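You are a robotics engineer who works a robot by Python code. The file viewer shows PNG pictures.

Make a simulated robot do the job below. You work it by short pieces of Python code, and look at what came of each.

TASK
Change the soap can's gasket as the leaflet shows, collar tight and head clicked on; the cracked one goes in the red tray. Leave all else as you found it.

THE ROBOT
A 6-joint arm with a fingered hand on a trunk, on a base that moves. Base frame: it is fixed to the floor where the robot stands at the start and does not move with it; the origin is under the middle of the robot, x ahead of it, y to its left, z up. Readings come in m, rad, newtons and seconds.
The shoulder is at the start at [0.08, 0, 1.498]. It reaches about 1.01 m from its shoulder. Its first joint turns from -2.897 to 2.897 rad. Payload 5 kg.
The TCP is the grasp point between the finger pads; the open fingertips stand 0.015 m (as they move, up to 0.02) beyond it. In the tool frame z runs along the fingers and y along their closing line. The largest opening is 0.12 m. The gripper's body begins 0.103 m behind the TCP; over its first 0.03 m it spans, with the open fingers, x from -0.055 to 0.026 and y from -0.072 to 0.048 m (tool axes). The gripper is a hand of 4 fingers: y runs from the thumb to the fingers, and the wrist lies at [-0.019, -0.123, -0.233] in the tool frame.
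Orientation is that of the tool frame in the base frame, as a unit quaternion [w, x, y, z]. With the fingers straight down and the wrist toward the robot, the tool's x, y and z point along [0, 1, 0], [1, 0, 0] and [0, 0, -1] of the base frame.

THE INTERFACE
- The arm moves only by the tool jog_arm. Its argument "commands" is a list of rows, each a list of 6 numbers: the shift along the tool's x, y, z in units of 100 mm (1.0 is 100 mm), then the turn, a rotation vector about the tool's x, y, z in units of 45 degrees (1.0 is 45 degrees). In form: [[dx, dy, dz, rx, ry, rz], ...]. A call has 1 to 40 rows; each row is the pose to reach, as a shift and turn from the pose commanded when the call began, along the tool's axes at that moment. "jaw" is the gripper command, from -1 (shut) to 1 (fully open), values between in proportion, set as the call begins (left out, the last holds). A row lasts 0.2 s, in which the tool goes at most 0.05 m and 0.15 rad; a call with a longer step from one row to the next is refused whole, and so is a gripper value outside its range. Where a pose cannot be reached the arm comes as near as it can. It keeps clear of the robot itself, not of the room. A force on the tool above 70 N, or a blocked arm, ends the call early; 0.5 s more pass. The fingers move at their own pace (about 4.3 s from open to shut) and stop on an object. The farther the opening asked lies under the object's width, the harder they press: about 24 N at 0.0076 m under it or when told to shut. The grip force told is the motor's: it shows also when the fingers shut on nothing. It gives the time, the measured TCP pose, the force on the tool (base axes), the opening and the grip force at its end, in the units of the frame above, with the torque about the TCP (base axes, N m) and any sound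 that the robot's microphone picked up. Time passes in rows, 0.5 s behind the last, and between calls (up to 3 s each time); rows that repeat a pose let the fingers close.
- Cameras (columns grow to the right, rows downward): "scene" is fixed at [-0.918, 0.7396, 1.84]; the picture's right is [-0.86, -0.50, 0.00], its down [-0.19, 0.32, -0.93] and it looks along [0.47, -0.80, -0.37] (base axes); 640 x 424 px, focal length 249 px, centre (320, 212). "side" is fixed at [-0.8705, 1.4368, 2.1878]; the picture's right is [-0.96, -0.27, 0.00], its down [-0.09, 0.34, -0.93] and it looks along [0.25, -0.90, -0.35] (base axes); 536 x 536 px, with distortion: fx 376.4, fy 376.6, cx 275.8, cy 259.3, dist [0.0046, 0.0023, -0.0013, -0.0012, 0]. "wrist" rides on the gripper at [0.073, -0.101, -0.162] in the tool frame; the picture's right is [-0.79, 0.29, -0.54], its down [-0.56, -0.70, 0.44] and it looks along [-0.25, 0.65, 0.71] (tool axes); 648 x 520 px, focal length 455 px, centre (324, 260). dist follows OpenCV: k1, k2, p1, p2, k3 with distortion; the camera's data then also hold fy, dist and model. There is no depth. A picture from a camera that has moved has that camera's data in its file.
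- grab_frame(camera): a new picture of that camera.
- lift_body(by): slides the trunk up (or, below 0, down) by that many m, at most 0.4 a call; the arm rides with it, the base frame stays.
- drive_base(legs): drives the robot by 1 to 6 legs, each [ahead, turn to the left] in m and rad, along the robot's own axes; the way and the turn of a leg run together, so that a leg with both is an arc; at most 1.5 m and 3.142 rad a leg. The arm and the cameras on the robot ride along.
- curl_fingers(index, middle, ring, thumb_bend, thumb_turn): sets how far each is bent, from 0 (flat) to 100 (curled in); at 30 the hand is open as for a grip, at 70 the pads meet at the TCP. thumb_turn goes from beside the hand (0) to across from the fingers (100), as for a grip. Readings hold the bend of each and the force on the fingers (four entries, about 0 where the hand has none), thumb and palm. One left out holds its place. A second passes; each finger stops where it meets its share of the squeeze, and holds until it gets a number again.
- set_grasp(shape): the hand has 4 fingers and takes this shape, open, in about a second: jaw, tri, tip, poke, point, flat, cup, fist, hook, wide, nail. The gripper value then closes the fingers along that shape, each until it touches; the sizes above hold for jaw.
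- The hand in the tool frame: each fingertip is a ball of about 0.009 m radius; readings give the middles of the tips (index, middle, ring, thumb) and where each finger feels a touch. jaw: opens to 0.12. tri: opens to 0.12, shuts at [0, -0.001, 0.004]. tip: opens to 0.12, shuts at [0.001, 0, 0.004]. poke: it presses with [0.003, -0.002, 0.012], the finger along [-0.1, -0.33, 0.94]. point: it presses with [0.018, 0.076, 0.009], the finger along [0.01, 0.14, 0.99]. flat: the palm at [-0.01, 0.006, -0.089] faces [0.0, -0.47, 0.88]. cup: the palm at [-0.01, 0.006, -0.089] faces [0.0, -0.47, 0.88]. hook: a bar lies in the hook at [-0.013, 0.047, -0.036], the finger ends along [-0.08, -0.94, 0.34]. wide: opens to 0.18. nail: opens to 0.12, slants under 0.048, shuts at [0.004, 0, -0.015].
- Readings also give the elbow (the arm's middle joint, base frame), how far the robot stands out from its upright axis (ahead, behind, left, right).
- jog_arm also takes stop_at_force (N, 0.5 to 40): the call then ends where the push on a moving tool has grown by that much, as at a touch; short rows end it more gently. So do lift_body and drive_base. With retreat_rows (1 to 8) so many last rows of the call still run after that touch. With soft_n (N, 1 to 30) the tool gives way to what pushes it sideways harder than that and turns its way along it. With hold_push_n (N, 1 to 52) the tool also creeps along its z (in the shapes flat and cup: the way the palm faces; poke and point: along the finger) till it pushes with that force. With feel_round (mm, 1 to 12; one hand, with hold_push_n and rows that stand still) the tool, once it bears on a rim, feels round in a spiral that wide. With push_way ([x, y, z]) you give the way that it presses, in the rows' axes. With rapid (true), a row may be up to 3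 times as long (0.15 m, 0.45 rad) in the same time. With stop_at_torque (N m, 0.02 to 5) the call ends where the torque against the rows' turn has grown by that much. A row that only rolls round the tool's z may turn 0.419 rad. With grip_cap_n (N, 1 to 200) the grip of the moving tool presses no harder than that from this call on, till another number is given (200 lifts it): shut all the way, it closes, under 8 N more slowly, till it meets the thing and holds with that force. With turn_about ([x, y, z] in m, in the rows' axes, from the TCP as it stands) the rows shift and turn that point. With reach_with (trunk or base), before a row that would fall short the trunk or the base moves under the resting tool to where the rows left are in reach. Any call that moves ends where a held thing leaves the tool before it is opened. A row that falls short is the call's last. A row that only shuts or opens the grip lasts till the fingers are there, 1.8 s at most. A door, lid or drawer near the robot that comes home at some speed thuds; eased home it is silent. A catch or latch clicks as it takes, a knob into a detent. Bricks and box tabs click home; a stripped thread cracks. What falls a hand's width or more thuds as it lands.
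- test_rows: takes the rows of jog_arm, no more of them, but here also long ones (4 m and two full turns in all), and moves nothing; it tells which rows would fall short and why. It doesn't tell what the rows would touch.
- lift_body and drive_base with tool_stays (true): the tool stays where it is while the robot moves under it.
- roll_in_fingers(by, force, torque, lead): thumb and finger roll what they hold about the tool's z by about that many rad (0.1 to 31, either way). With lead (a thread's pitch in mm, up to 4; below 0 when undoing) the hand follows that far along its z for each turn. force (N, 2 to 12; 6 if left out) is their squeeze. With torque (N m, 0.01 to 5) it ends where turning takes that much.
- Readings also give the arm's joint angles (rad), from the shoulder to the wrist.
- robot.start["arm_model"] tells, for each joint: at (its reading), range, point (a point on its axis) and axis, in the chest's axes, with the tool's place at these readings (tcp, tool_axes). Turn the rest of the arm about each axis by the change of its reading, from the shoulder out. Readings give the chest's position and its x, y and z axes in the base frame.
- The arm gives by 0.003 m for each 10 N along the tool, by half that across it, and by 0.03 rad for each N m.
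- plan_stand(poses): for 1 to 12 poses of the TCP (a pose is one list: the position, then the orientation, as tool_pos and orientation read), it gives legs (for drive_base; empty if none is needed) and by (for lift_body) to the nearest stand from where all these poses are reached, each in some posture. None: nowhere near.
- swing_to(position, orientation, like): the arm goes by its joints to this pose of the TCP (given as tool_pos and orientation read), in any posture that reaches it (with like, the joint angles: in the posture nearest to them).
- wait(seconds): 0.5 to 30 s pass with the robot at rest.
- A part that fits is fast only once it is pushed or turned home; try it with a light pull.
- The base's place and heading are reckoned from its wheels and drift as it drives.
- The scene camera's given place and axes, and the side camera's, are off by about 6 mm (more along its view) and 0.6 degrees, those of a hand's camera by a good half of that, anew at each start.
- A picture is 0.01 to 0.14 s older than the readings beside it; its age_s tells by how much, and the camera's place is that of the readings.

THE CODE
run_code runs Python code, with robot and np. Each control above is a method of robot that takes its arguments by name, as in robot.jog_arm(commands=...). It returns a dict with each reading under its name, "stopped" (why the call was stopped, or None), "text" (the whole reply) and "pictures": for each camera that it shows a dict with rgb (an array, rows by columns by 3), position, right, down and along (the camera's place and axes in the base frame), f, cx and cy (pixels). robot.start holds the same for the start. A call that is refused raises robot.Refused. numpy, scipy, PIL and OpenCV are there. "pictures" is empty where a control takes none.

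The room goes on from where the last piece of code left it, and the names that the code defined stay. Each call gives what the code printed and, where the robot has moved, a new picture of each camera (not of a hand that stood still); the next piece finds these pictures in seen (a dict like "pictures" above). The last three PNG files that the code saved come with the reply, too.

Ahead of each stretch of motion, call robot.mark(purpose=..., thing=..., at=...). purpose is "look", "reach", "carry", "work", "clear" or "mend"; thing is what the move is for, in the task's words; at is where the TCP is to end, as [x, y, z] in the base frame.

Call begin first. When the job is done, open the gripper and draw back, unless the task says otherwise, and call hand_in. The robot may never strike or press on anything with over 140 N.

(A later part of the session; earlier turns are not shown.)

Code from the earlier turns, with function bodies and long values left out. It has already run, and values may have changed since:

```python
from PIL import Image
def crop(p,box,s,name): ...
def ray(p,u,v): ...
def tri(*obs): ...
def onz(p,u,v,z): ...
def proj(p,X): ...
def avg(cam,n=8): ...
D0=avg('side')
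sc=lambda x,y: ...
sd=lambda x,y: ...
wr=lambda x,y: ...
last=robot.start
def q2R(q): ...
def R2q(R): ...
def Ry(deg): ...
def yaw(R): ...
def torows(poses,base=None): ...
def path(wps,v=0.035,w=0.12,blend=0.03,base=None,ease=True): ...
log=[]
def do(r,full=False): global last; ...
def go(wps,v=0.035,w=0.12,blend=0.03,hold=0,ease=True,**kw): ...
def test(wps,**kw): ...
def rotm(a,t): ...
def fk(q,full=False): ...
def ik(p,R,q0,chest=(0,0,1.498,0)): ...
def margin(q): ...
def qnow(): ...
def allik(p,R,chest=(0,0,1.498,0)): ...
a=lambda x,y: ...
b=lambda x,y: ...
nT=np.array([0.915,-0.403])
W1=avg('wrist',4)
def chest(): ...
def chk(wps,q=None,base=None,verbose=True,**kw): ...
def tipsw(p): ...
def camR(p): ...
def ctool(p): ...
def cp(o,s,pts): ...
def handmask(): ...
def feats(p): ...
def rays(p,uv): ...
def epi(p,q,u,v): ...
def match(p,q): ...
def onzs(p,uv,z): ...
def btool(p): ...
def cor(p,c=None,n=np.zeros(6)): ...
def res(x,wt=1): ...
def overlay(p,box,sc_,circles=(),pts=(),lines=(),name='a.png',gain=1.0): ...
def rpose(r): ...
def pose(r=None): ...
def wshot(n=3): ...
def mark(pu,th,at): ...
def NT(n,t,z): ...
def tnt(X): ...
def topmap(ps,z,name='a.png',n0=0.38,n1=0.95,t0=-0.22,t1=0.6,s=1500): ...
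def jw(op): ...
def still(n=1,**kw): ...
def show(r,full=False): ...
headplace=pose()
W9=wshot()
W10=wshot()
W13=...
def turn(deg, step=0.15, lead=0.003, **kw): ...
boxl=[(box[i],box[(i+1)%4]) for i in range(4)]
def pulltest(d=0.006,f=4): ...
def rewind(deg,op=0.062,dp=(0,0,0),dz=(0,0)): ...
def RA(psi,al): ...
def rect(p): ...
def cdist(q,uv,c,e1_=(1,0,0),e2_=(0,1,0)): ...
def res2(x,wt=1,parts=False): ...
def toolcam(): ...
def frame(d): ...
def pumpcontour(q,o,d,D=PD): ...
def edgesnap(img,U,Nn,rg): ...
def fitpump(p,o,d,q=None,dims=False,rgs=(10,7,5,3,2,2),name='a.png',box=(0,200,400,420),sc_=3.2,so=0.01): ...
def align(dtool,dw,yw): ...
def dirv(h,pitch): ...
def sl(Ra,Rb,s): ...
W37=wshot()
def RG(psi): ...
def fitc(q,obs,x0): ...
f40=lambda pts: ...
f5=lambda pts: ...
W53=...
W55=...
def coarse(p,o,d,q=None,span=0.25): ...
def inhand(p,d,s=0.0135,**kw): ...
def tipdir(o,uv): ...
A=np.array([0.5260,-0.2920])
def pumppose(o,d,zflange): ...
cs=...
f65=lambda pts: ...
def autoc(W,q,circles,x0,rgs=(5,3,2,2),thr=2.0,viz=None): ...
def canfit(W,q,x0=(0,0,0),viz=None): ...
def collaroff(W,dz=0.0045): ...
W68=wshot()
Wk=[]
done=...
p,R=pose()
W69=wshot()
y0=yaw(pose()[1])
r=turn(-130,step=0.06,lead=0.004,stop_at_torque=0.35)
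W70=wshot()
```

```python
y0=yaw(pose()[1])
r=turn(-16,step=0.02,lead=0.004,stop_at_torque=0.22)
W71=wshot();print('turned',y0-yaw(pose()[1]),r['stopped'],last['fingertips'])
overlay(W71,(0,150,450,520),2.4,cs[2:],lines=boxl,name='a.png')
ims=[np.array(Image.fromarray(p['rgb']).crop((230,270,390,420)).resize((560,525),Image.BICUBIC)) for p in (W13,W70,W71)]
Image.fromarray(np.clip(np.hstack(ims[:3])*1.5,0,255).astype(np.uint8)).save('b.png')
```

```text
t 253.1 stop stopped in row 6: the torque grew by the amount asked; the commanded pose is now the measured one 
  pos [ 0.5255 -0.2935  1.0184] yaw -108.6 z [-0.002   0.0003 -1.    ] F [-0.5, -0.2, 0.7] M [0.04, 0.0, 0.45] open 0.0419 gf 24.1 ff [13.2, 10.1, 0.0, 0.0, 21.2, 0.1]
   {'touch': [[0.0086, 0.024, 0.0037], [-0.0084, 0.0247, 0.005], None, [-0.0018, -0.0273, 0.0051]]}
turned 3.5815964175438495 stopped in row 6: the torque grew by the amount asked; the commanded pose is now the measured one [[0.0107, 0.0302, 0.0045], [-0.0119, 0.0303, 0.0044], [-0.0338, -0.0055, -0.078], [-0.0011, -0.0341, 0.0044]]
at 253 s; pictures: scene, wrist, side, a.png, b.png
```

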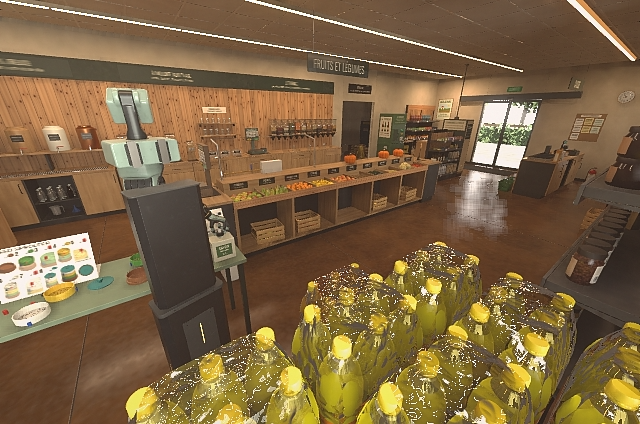

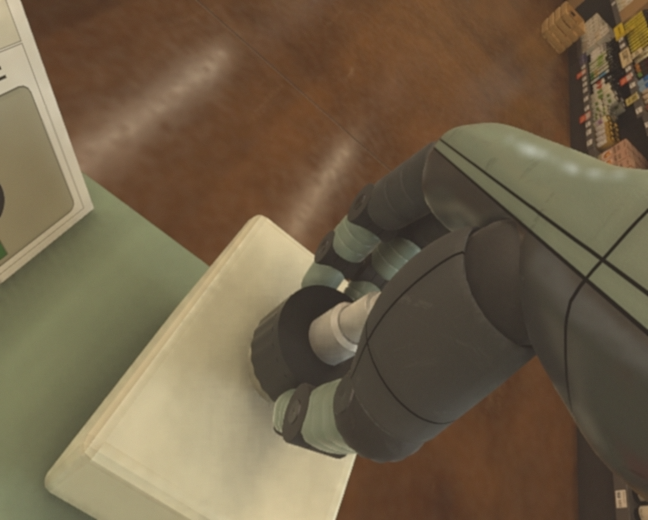

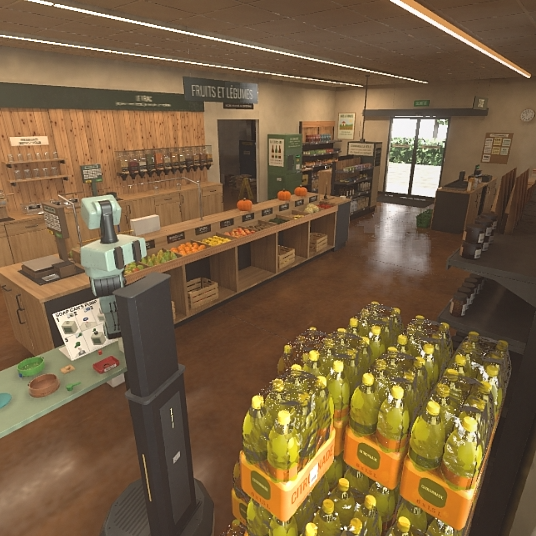

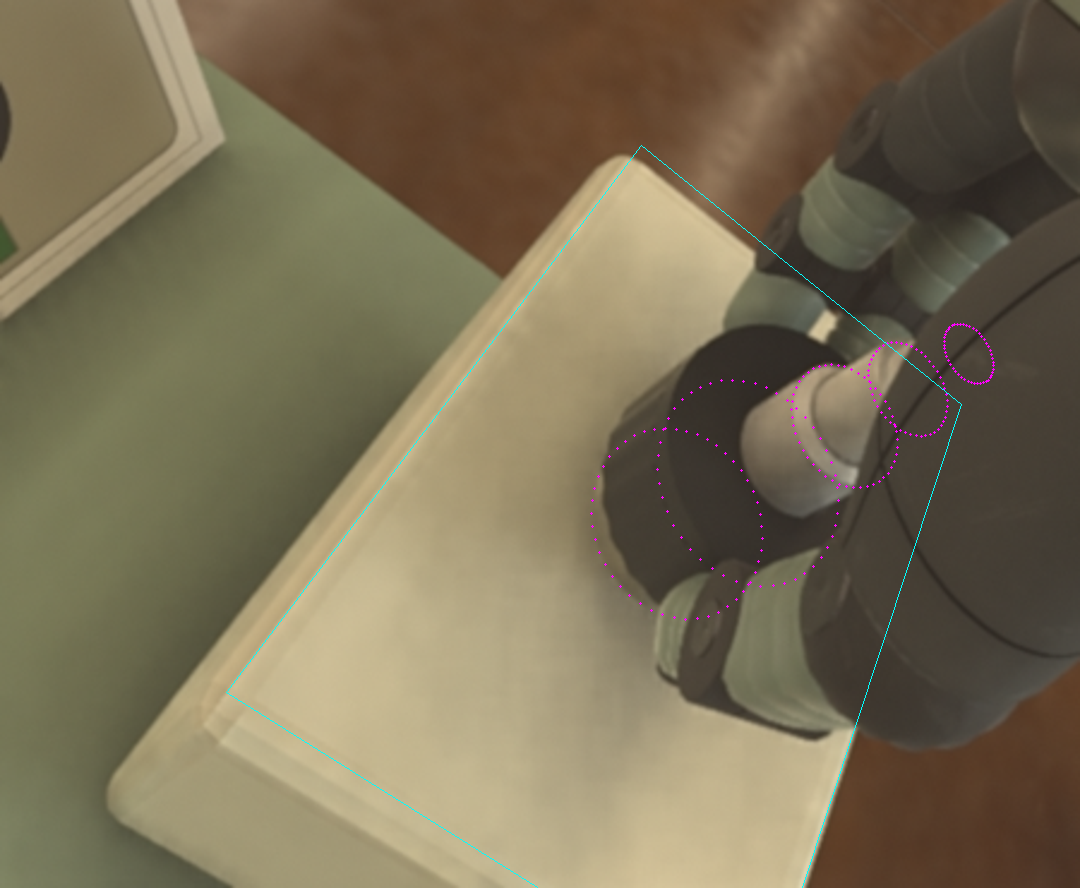

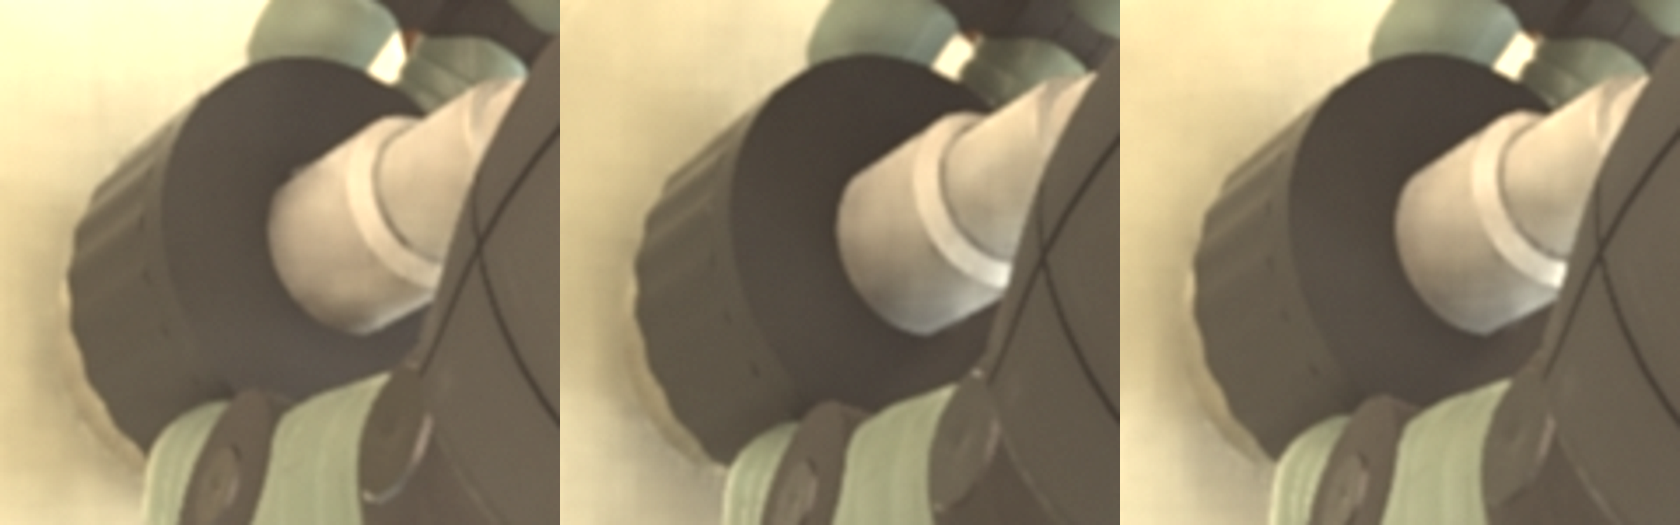

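```python
p,R=pose()
mark('clear','collar',(*A,1.12))
still(jaw=jw(0.066))
W72=wshot()
hp_,hR=headplace
go([((*A,1.125),Ry(-100))],v=0.025)
W73=wshot()
overlay(W73,(160,300,340,460),5.5,cs[3:]+[(*A,1.0248,0.0116),(*A,1.0248,0.0268)],name='b.png')
T=np.array([0.6312,0.1437,0.8445])
wps=[(NT(0.55,0.2,1.10),Ry(-70)),(T+[0,0,0.12],Ry(-45)),(T+[0,0,0.04],Ry(-45))]
m,_=chk(wps)
if m>0.1:
    mark('reach','head',T)
    go(wps,blend=0.06,jaw=jw(0.048))
    W74=wshot()
    ch=[(*T[:2],0.8455,0.0166),(*T[:2],0.821,0.0125)]
    overlay(W74,(190,290,370,450),5.5,ch,name='a.png')
```

```text
t 254.8 stop  
  pos [ 0.5259 -0.2937  1.0183] yaw -109.6 z [-0.0046 -0.0033 -1.    ] F [0.3, 0.3, 0.1] M [0.0, 0.01, -0.04] open 0.0657 gf 0.0 ff [0.1, 0.0, 0.0, 0.0, 0.1, 0.1]
   {'mean force': [-0.21, 0.01, 0.34]}
t 256.5 stop  
  pos [ 0.5259 -0.2913  1.1239] yaw -100.0 z [ 0.0062  0.0015 -1.    ] F [0.0, 0.0, -0.8] M [-0.02, 0.02, 0.0] open 0.0657 gf 0.0 ff [0.0, 0.0, 0.0, 0.1, 0.1, 0.0]
rows 19 min margin 0.32 q end [-0.0512 -0.0542  1.6471 -0.4357 -1.1025  0.7777]
t 260.8 stop  
  pos [0.6305 0.1444 0.8852] yaw -45.1 z [-0.0045  0.0003 -1.    ] F [-0.6, 0.5, 1.3] M [0.02, 0.01, -0.02] open 0.0479 gf 0.1 ff [0.1, 0.0, 0.1, 0.1, 0.1, 0.0]
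at 261 s; pictures: scene, wrist, side, b.png, a.png
```

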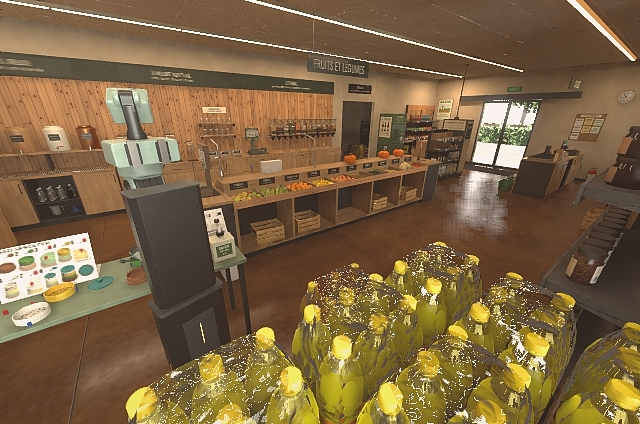

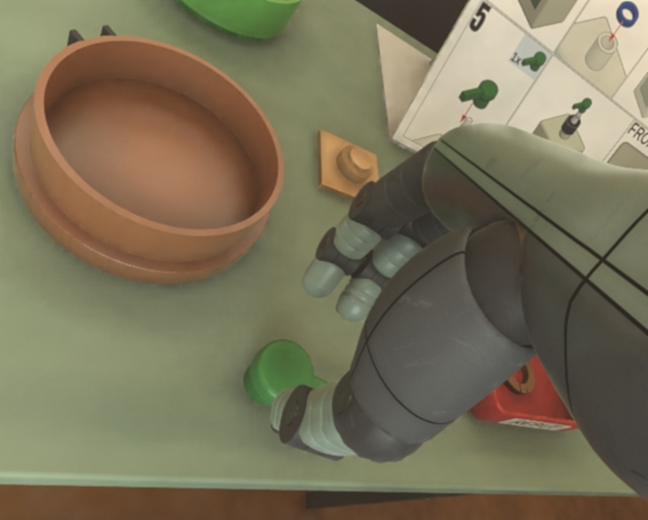

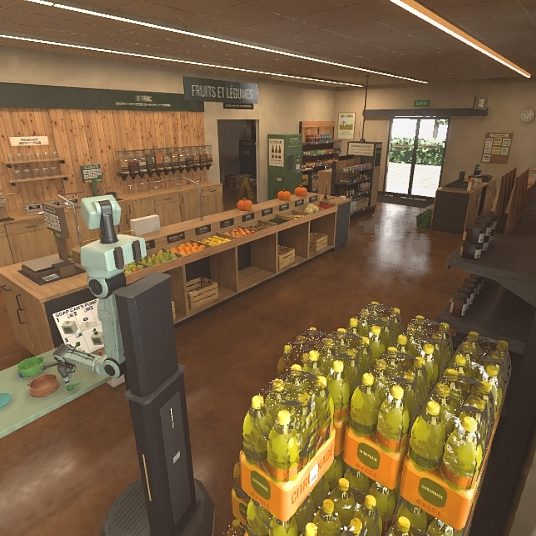

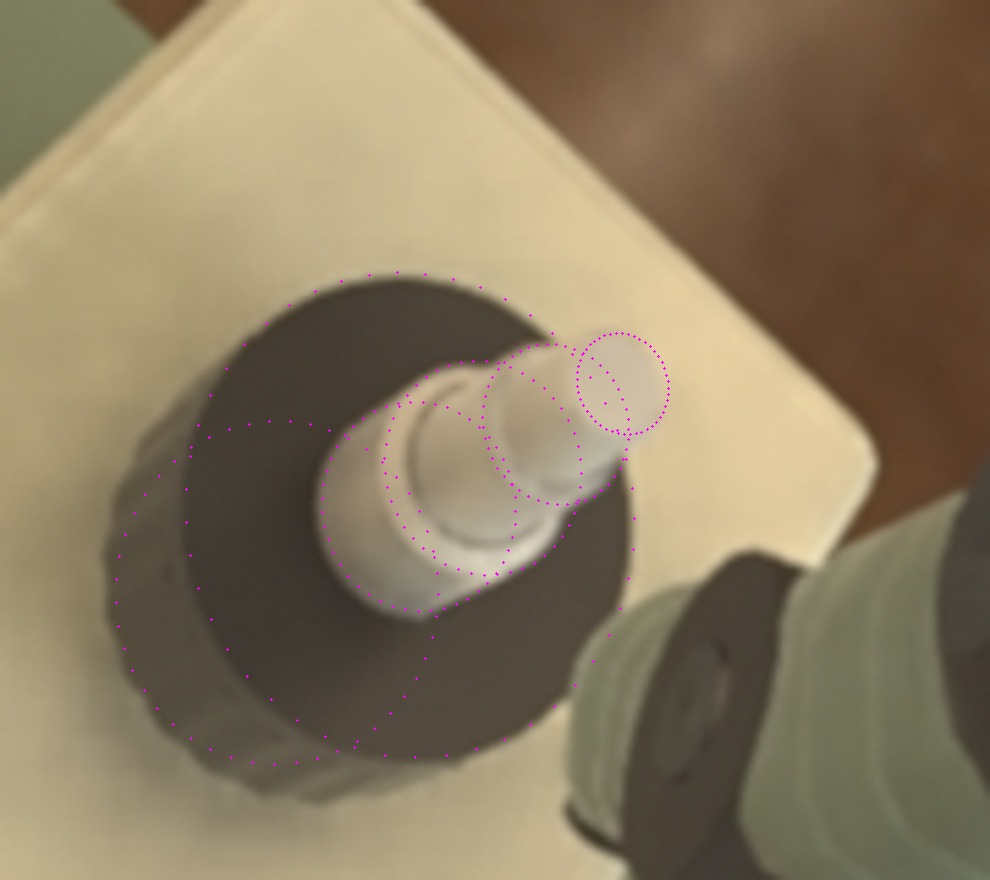

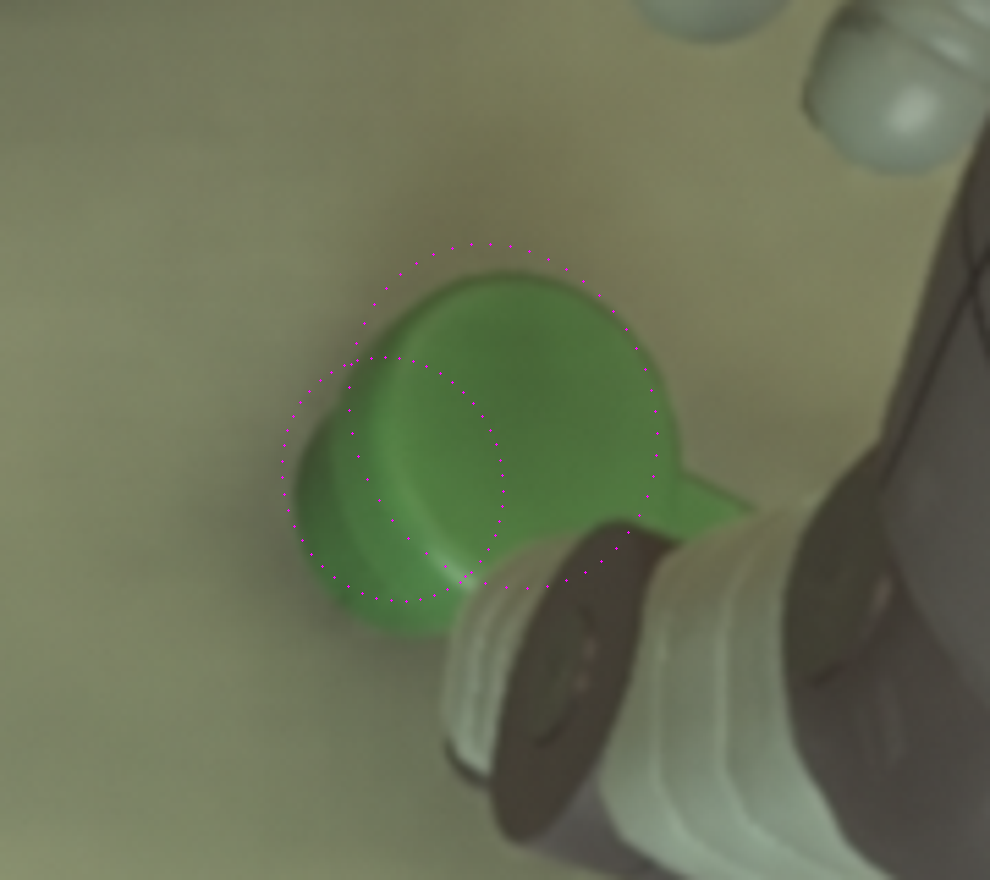

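```python
q=cor(W74)
hc=fitc(q,[(cp((190,290),5.5,[(440,292),(510,270),(580,290),(645,350),(680,440)]),0.8465,0.0166)],T[:2]);print(hc)
print(fitc(cor(W9),[(cp((220,260),4,[(350,228),(410,210),(480,238),(540,330)]),0.8465,0.0166)],T[:2]))
print(fitc(cor(W10),[(cp((180,280),4,[(295,305),(350,284),(410,305),(455,360),(467,410)]),0.8465,0.0166)],T[:2]))
hc=hc[0]
for W,uv in [(W55,(399,475)),(W37,(388,462)),(W53,(350,492))]:
    X=onz(cor(W),*uv,0.843);d_=X[:2]-hc;print(np.linalg.norm(d_),np.degrees(np.arctan2(d_[1],d_[0])))
sph=np.degrees(np.arctan2(d_[1],d_[0]))
Rh=Ry(sph+90)
T=np.r_[hc,0.8458]-Rh.apply([0,-0.0005,0]);print(T)
if abs(sph+135)<10:
    go([(T+[0,0,0.02],Rh),(T,Rh)],v=0.012,blend=0.005)
    W75=wshot()
    still(jaw=-1);print(last['fingertips'])
    W76=wshot()
    ch=[(*hc,0.8465,0.0166),(*hc,0.820,0.0125)]
    overlay(W76,(230,270,410,430),5.5,ch,name='a.png',gain=1.3)
```

```text
(array([0.6278, 0.1428]), np.float64(0.1215226696872618))
(array([0.6282, 0.1417]), np.float64(0.24900669948124626))
(array([0.6271, 0.1422]), np.float64(0.21150033910904906))
0.055457693369715726 -130.52717657998926
0.054905830180409586 -130.2101110971589
0.054791287570359046 -129.74649078023793
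[0.6282 0.1424 0.8458]
t 262.4 stop  
  pos [0.627  0.1423 0.8455] yaw -39.7 z [-0.0017  0.0036 -1.    ] F [-0.1, -0.2, -0.6] M [-0.02, 0.0, 0.0] open 0.0479 gf 0.1 ff [0.0, 0.1, 0.1, 0.0, 0.0, 0.1]
t 264.1 stop  
  pos [0.6269 0.1422 0.8455] yaw -39.7 z [-0.0017  0.0036 -1.    ] F [0.7, 0.0, -0.1] M [-0.02, 0.03, -0.04] open 0.0244 gf 23.5 ff [10.5, 9.5, 0.0, 0.0, 20.6, 0.0]
   {'mean force': [-0.11, 0.19, 0.05], 'touch': [[0.0084, 0.0134, 0.0057], [-0.0096, 0.0141, 0.0047], None, [0.0014, -0.0163, 0.0039]]}
[[0.0116, 0.0208, 0.0041], [-0.012, 0.0191, 0.0046], [-0.0336, -0.0077, -0.0707], [0.0007, -0.024, 0.0027]]
at 264 s; pictures: scene, wrist, side, a.png
```

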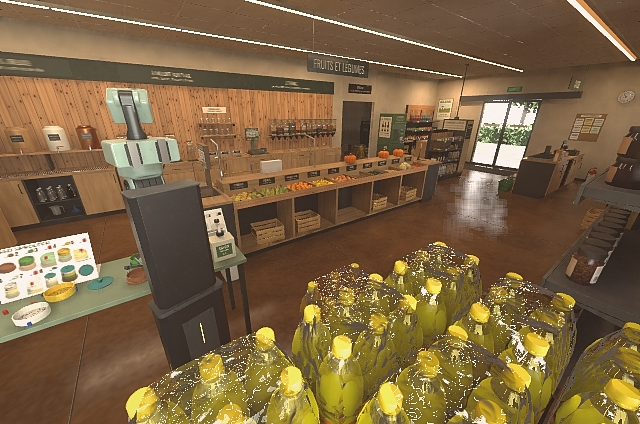

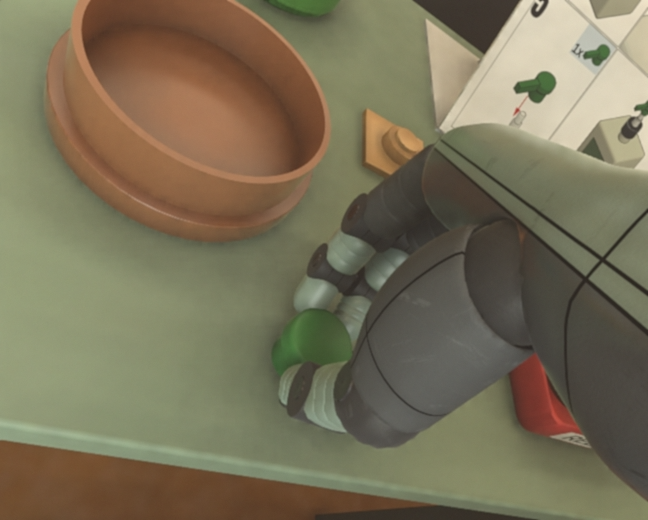

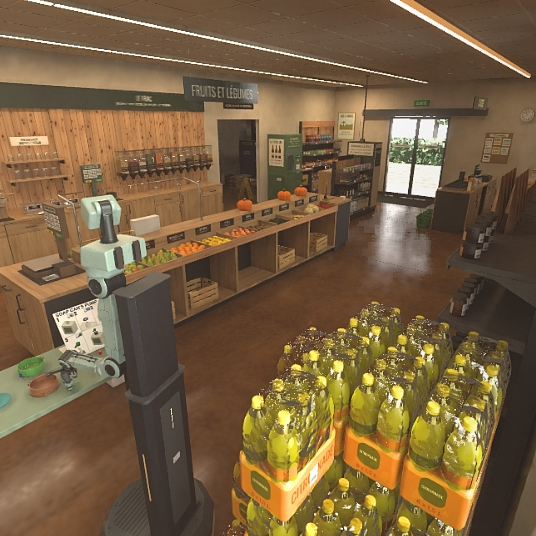

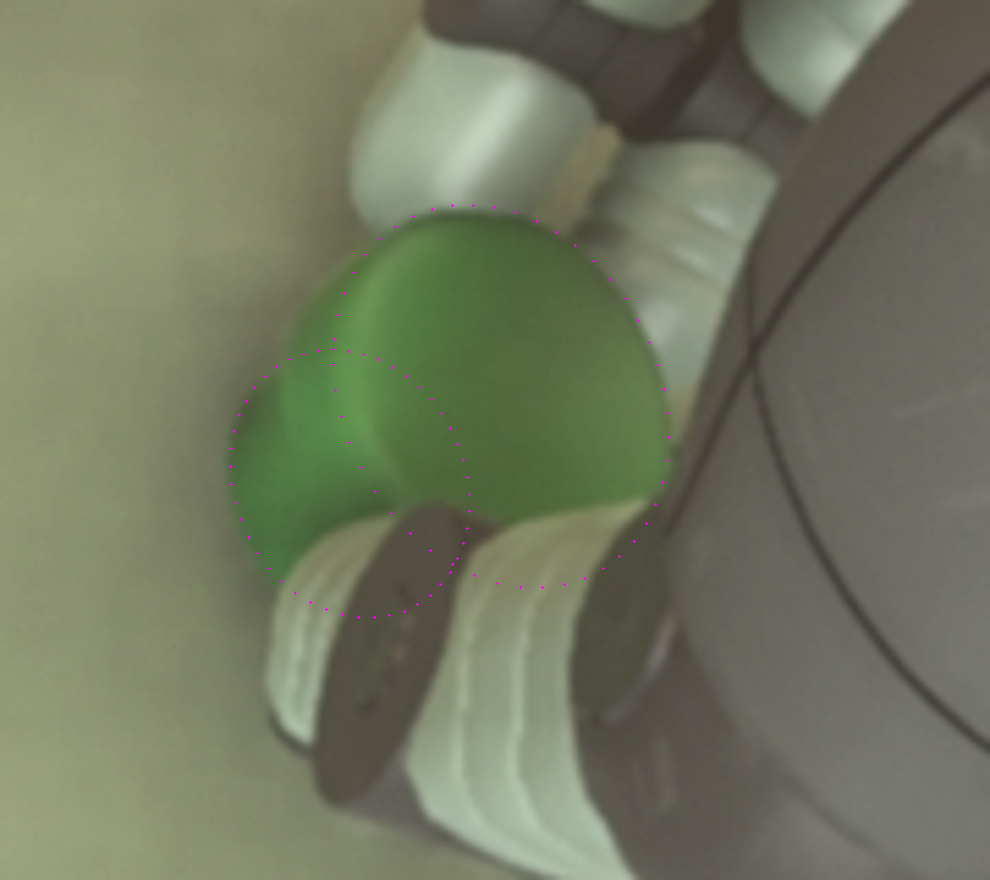

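```python
p,R=pose();hpick=(p,R)
Rh=Ry(-113.5)*Ry(yaw(R)).inv()*R
hb=R.inv().apply(np.r_[hc,0.820]-btool(W76)[0]);print(hb)
T=np.r_[A,1.075+0.010]-Rh.apply(hb)
wps=[(p+[0,0,0.12],R),(NT(0.56,0.16,1.12),sl(R,Rh,0.6)),(T+[0,0,0.025],Rh),(T,Rh)]
m,_=chk(wps,blend=0.025)
if m>0.1:
    mark('carry','head',T-[0,0,0.024])
    go(wps,blend=0.025);print(last['fingertips'])
    W77=wshot()
    p,R=btool(W77)
    overlay(W77,(210,290,370,430),6.5,cs[3:6]+[(*A,1.0248,0.0116),(*A,1.0248,0.0268),(*A,p[2]+0.001,0.0166),(*A,p[2]-0.0255,0.0125)],name='a.png',gain=1.1)
```

```text
[0.0005 0.0002 0.026 ]
rows 21 min margin 0.22 q end [ 0.6839  0.5598  1.4564 -0.5782 -1.688   0.9708]
t 268.8 stop  
  pos [ 0.5261 -0.2926  1.1146] yaw -113.4 z [ 0.0078 -0.0016 -1.    ] F [-0.6, 0.4, 0.6] M [-0.01, -0.02, 0.01] open 0.0235 gf 23.7 ff [9.8, 10.7, 0.0, 0.0, 21.6, 0.0]
   {'touch': [[0.009, 0.0143, 0.0044], [-0.0087, 0.0143, 0.004], None, [-0.0007, -0.0164, 0.0039]]}
[[0.0116, 0.0208, 0.0041], [-0.012, 0.0191, 0.0046], [-0.032, -0.0038, -0.0779], [0.0005, -0.0234, 0.003]]
at 269 s; pictures: scene, wrist, side, a.png
```

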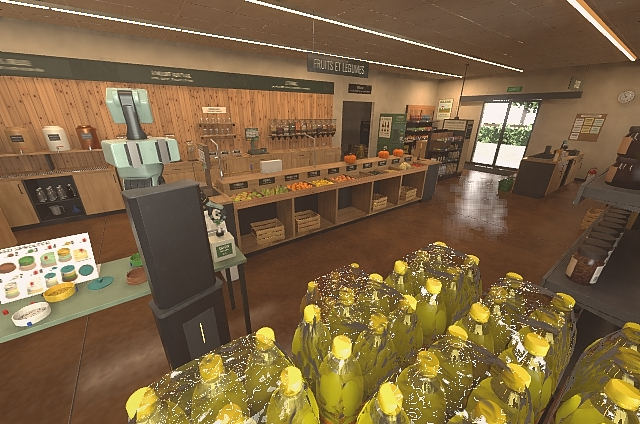

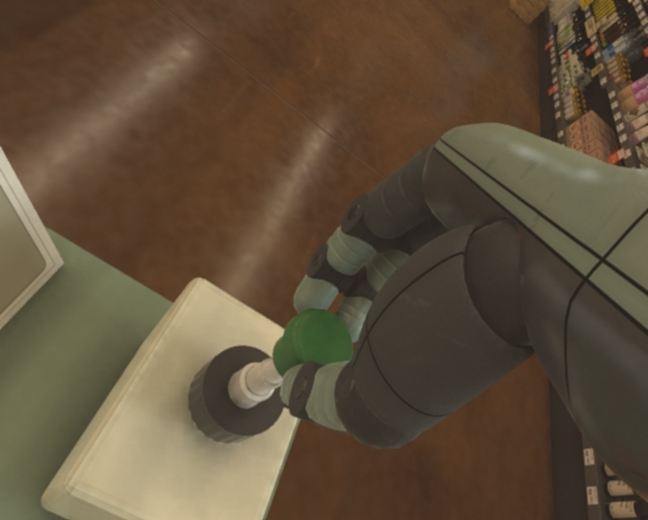

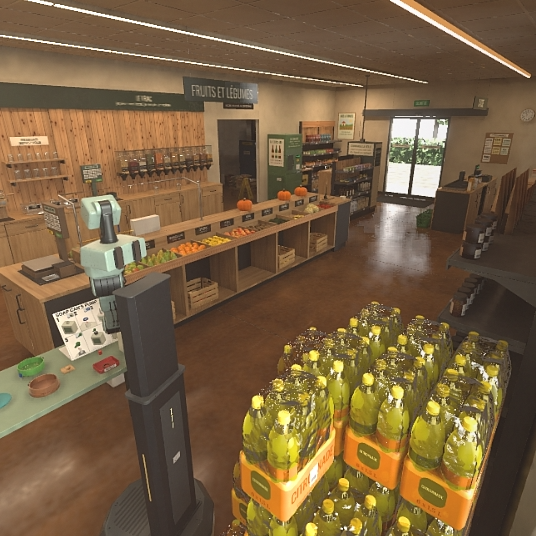

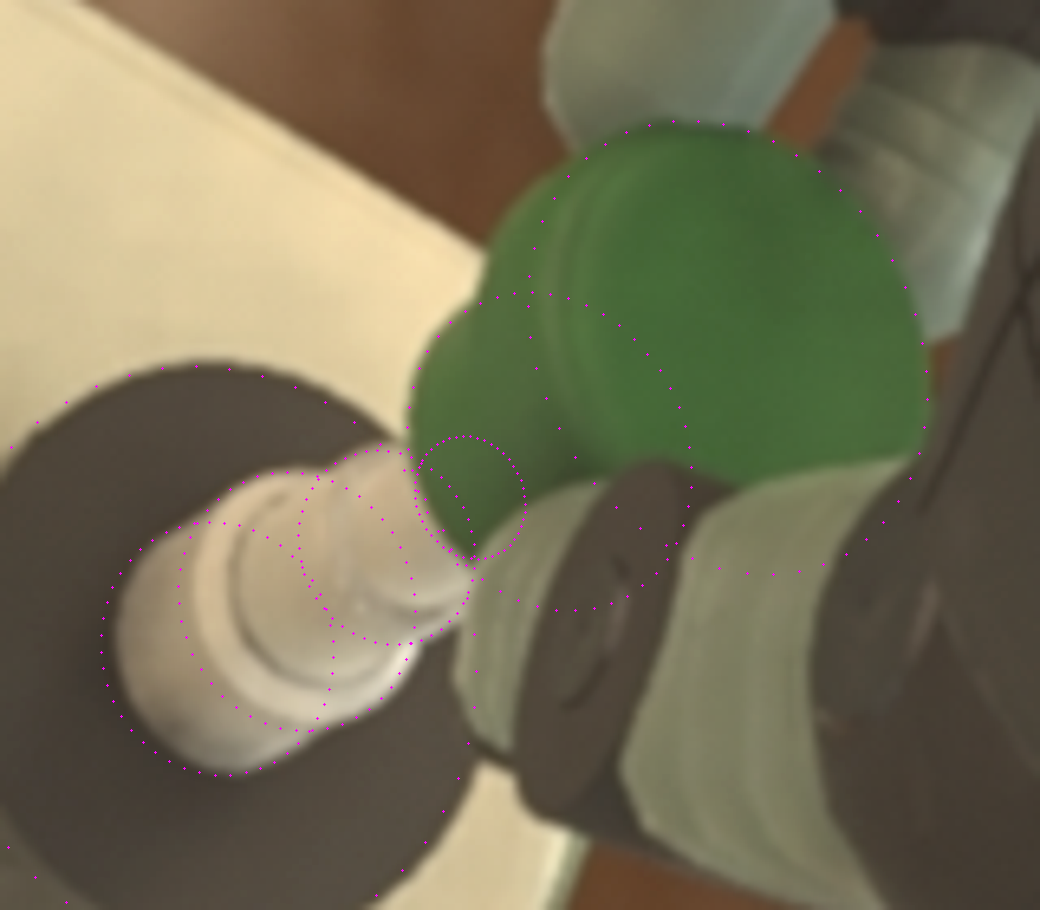

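```python
p,R=pose()
go([((p[0]-0.0002,p[1],1.084),R)],v=0.0025,ease=False,stop_at_force=5)
W78=wshot();p,R=btool(W78)
overlay(W78,(210,280,370,420),6.5,cs[3:6]+[(*A,1.0248,0.0116),(*A,1.0248,0.0268),(*A,p[2]+0.001,0.0166),(*A,p[2]-0.0255,0.0125)],name='a.png',gain=1.1)
```

```text
t 271.5 stop stopped in row 11: the force on the tool changed by as much as was asked; the commanded pose now lies on the r 
  pos [ 0.5267 -0.2909  1.0925] yaw -113.4 z [ 0.0078 -0.0016 -1.    ] F [-0.2, -0.5, -0.2] M [0.01, 0.02, -0.02] open 0.0235 gf 23.7 ff [10.2, 10.6, 0.0, 0.1, 21.2, 0.1]
   {'touch': [[0.009, 0.014, 0.005], [-0.0094, 0.014, 0.0045], None, [0.0015, -0.0155, 0.0036]]}
at 271 s; pictures: scene, wrist, side, a.png
```

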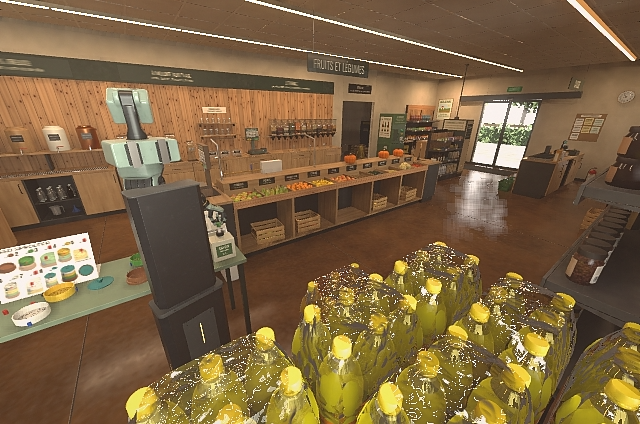

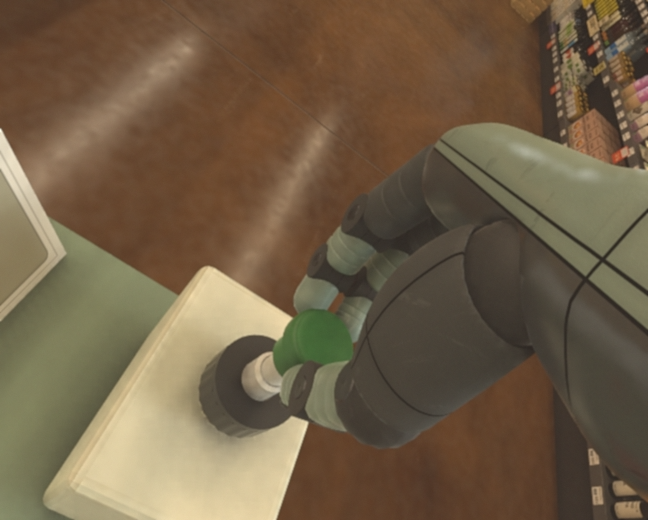

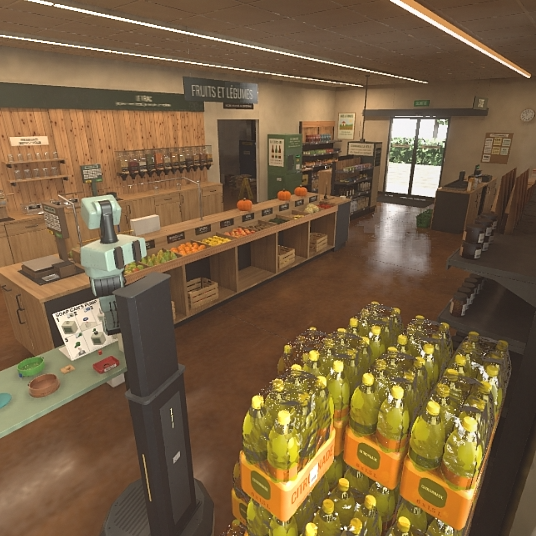

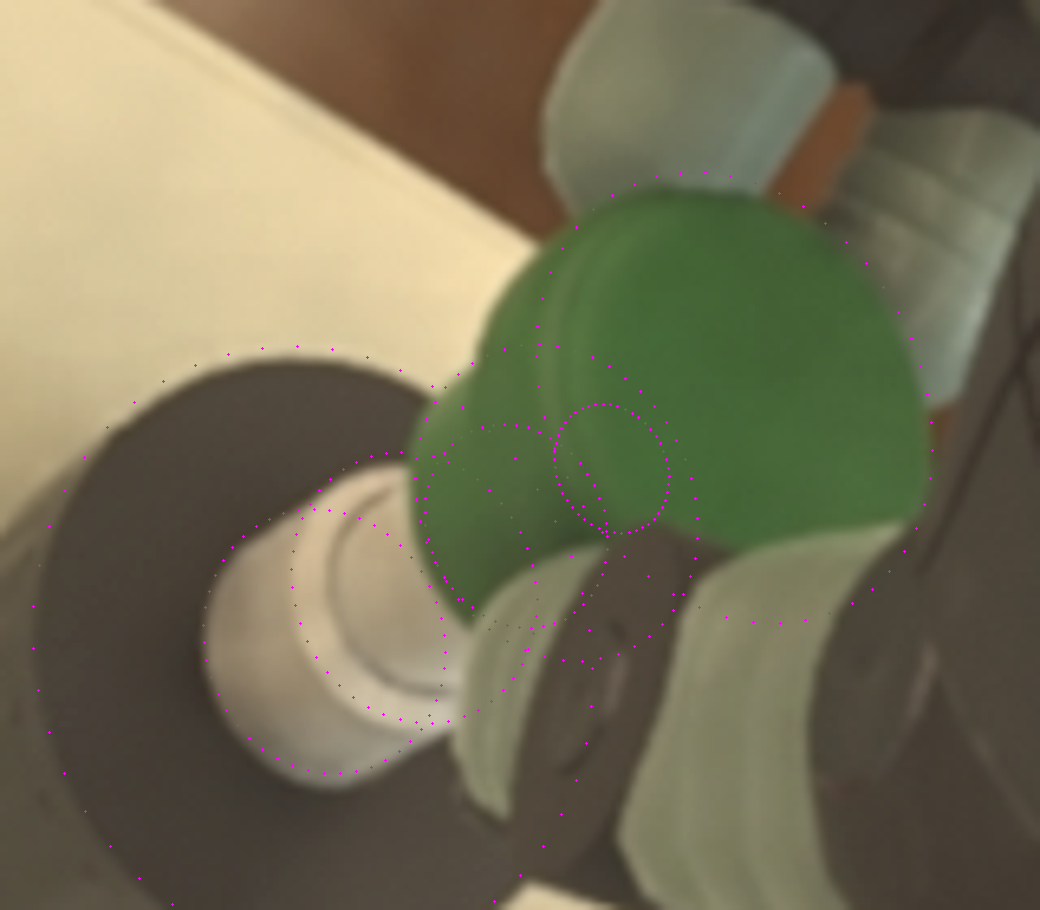

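```python
p,R=pose()
mark('work','head',(p[0],p[1],1.0875))
r=go([(p-[0,0,0.016],R)],v=0.0012,ease=False,stop_at_force=24)
W79=wshot();p,R=btool(W79)
overlay(W79,(210,280,370,420),6.5,cs[3:6]+[(*A,1.0248,0.0116),(*A,1.0248,0.0268),(*A,1.0886,0.0166),(*A,1.0621,0.0125)],name='a.png',gain=1.1)
```

```text
t 274.4 stop  
  pos [ 0.526  -0.2921  1.0871] yaw -113.5 z [ 0.0148 -0.0072 -0.9999] F [-3.3, 2.1, 16.0] M [0.04, 0.04, -0.05] open 0.0231 gf 24.2 ff [11.5, 13.1, 0.0, 0.1, 25.4, 0.0]
   {'touch': [[0.0098, 0.0143, 0.0053], [-0.0098, 0.0141, 0.0051], None, [0.0005, -0.0177, 0.0046]], 'heard': 'snap'}
at 274 s; pictures: scene, wrist, side, a.png
```

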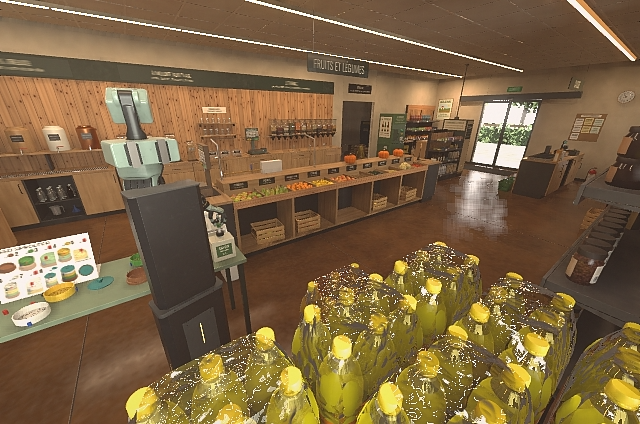

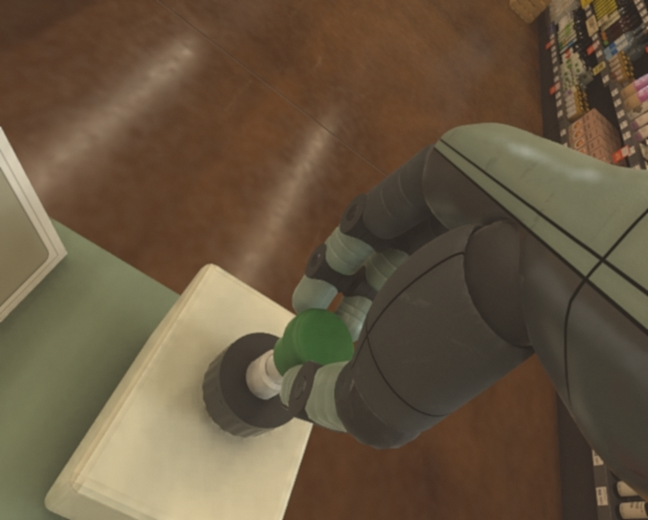

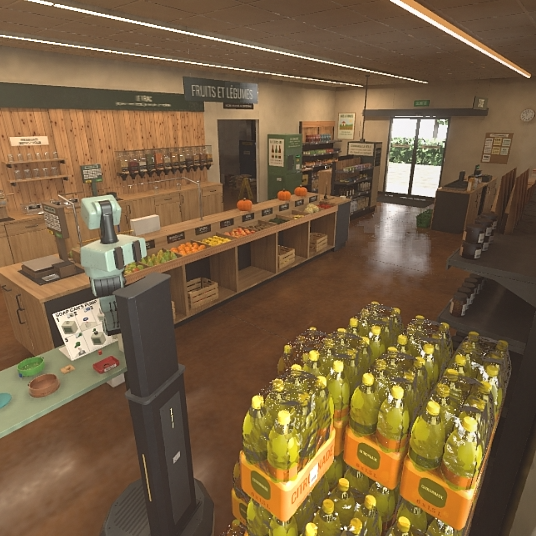

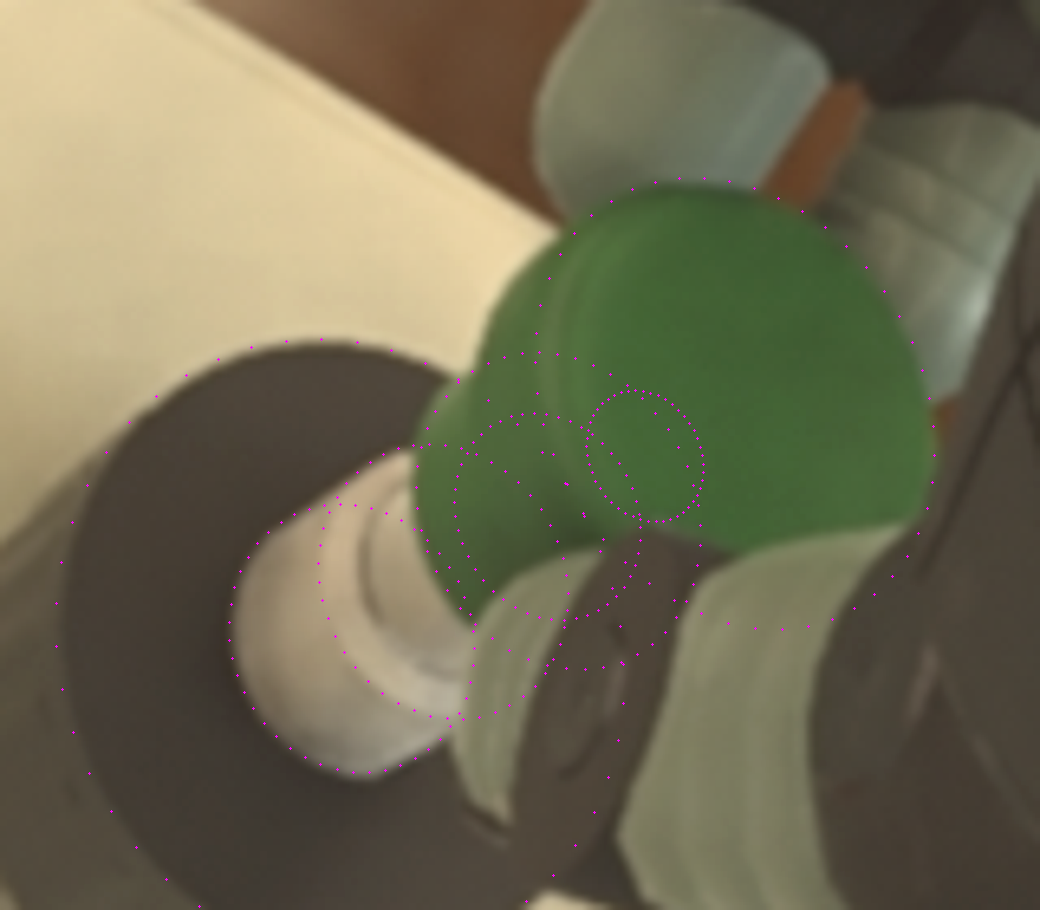

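```python
def up(mm,n,hold=2): return do(robot.jog_arm(commands=[[0,0,-0.01*mm*min(i+1,n)/n,0,0,0] for i in range(n+hold)]))
r=up(6,3)
fz=r['mean force'][2];k=max((16-fz)/6,1.4);mm=float(np.clip((fz+2.5)/k,0,7));print(k,mm)
if mm>0.3: r=up(mm,3)
```

```text
t 275.5 stop  
  pos [ 0.5261 -0.2921  1.0875] yaw -113.5 z [ 0.0133 -0.0048 -0.9999] F [-3.8, 0.0, 6.5] M [-0.04, 0.04, 0.03] open 0.0232 gf 24.0 ff [12.4, 13.0, 0.0, 0.2, 23.5, 0.0]
   {'mean force': [-2.72, -0.47, 6.81], 'touch': [[0.0096, 0.0143, 0.0052], [-0.0092, 0.0142, 0.0049], None, [-0.0001, -0.0179, 0.0036]]}
1.531666666666667 6.0783460282916195
t 276.6 stop  
  pos [ 0.5275 -0.2919  1.0886] yaw -113.5 z [ 0.0086  0.0023 -1.    ] F [-1.8, -1.6, -2.6] M [-0.05, 0.01, -0.01] open 0.0231 gf 24.2 ff [11.8, 11.5, 0.0, 0.0, 20.3, 0.1]
   {'mean force': [-2.77, -1.35, -2.25], 'touch': [[0.009, 0.0143, 0.0045], [-0.0084, 0.0144, 0.0054], None, [0.0008, -0.0161, 0.0037]]}
at 277 s; pictures: scene, wrist, side
```

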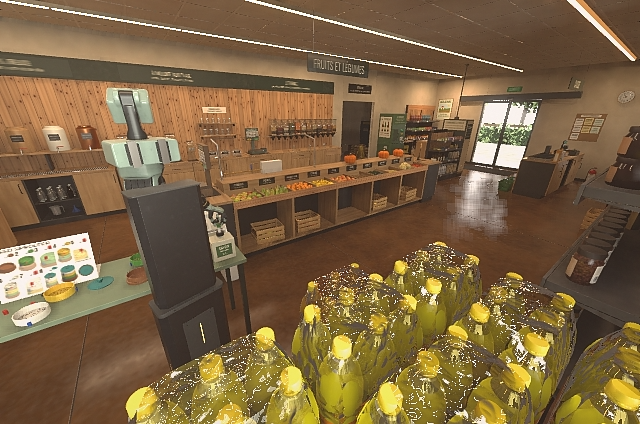

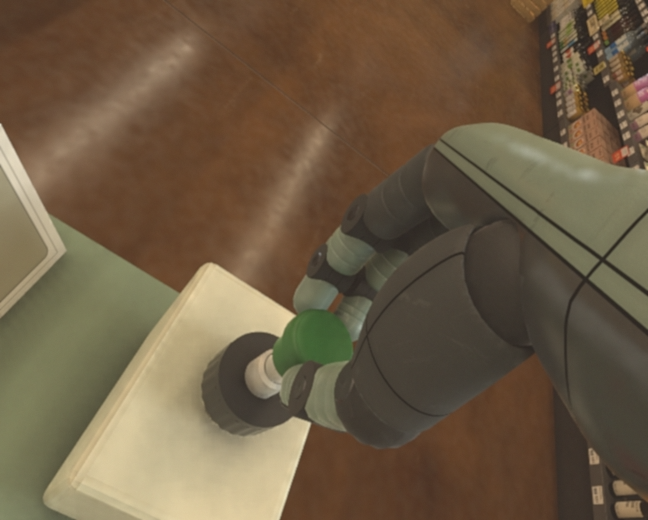

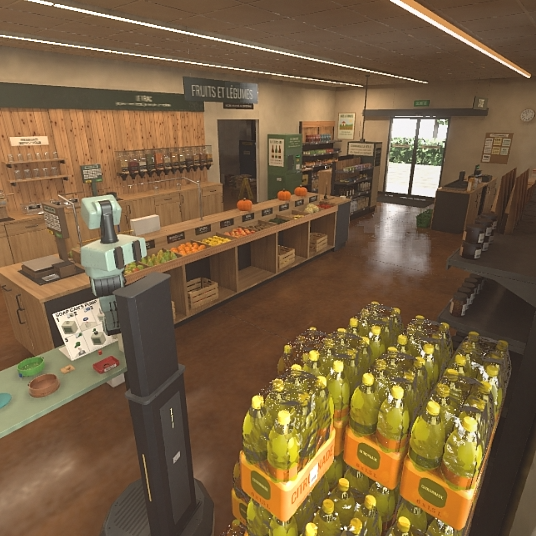

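```python
p,R=pose()
end=np.array([0.47,-0.31,1.23])
wps=[(p+[0,0,0.055],R),(end,Ry(0))]
m,_=chk(wps,blend=0.02)
mark('clear','head',end)
still(jaw=jw(0.052))
if m>0.05:
    go(wps,blend=0.02,jaw=1)
    W80=wshot()
    cf=[(*A,1.0248,0.0268),(*A,1.0886,0.0166)]
    ln=[((*A,1.085),(*(A-0.055*nT),1.085))]
    overlay(W80,(0,100,380,520),2.8,cf,lines=ln,name='a.png');overlay(W1,(0,100,380,520),2.8,cf,lines=ln,name='b.png')
    D=avg('side',6);Image.fromarray(np.hstack([D0['rgb'][280:430,0:130],D['rgb'][280:430,0:130]])).resize((1300,750),Image.LANCZOS).save('c.png')
print([ (r['time'],r['heard']) for r in log if r.get('heard')])
```

```text
rows 21 min margin 0.10 q end [ 1.1245  0.7759  1.4243  0.6589 -1.9101 -0.9652]
t 278.3 stop  
  pos [ 0.5275 -0.2907  1.0902] yaw -113.5 z [ 0.0106  0.0019 -0.9999] F [-0.1, 0.7, 0.3] M [-0.02, 0.04, -0.01] open 0.0525 gf 0.2 ff [0.0, 0.0, 0.0, 0.0, 0.0, 0.1]
   {'mean force': [-0.95, -0.33, -0.71]}
t 282.9 stop  
  pos [ 0.4689 -0.3088  1.2284] yaw 0.2 z [-0.0057 -0.0028 -1.    ] F [0.7, -0.7, 0.5] M [0.01, -0.02, 0.01] open 0.1132 gf 0.0 ff [0.0, 0.1, 0.0, 0.1, 0.0, 0.0]
[(22.2, 'pop'), (274.4, 'snap')]
at 286 s; pictures: scene, wrist, side, a.png, b.png, c.png
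```

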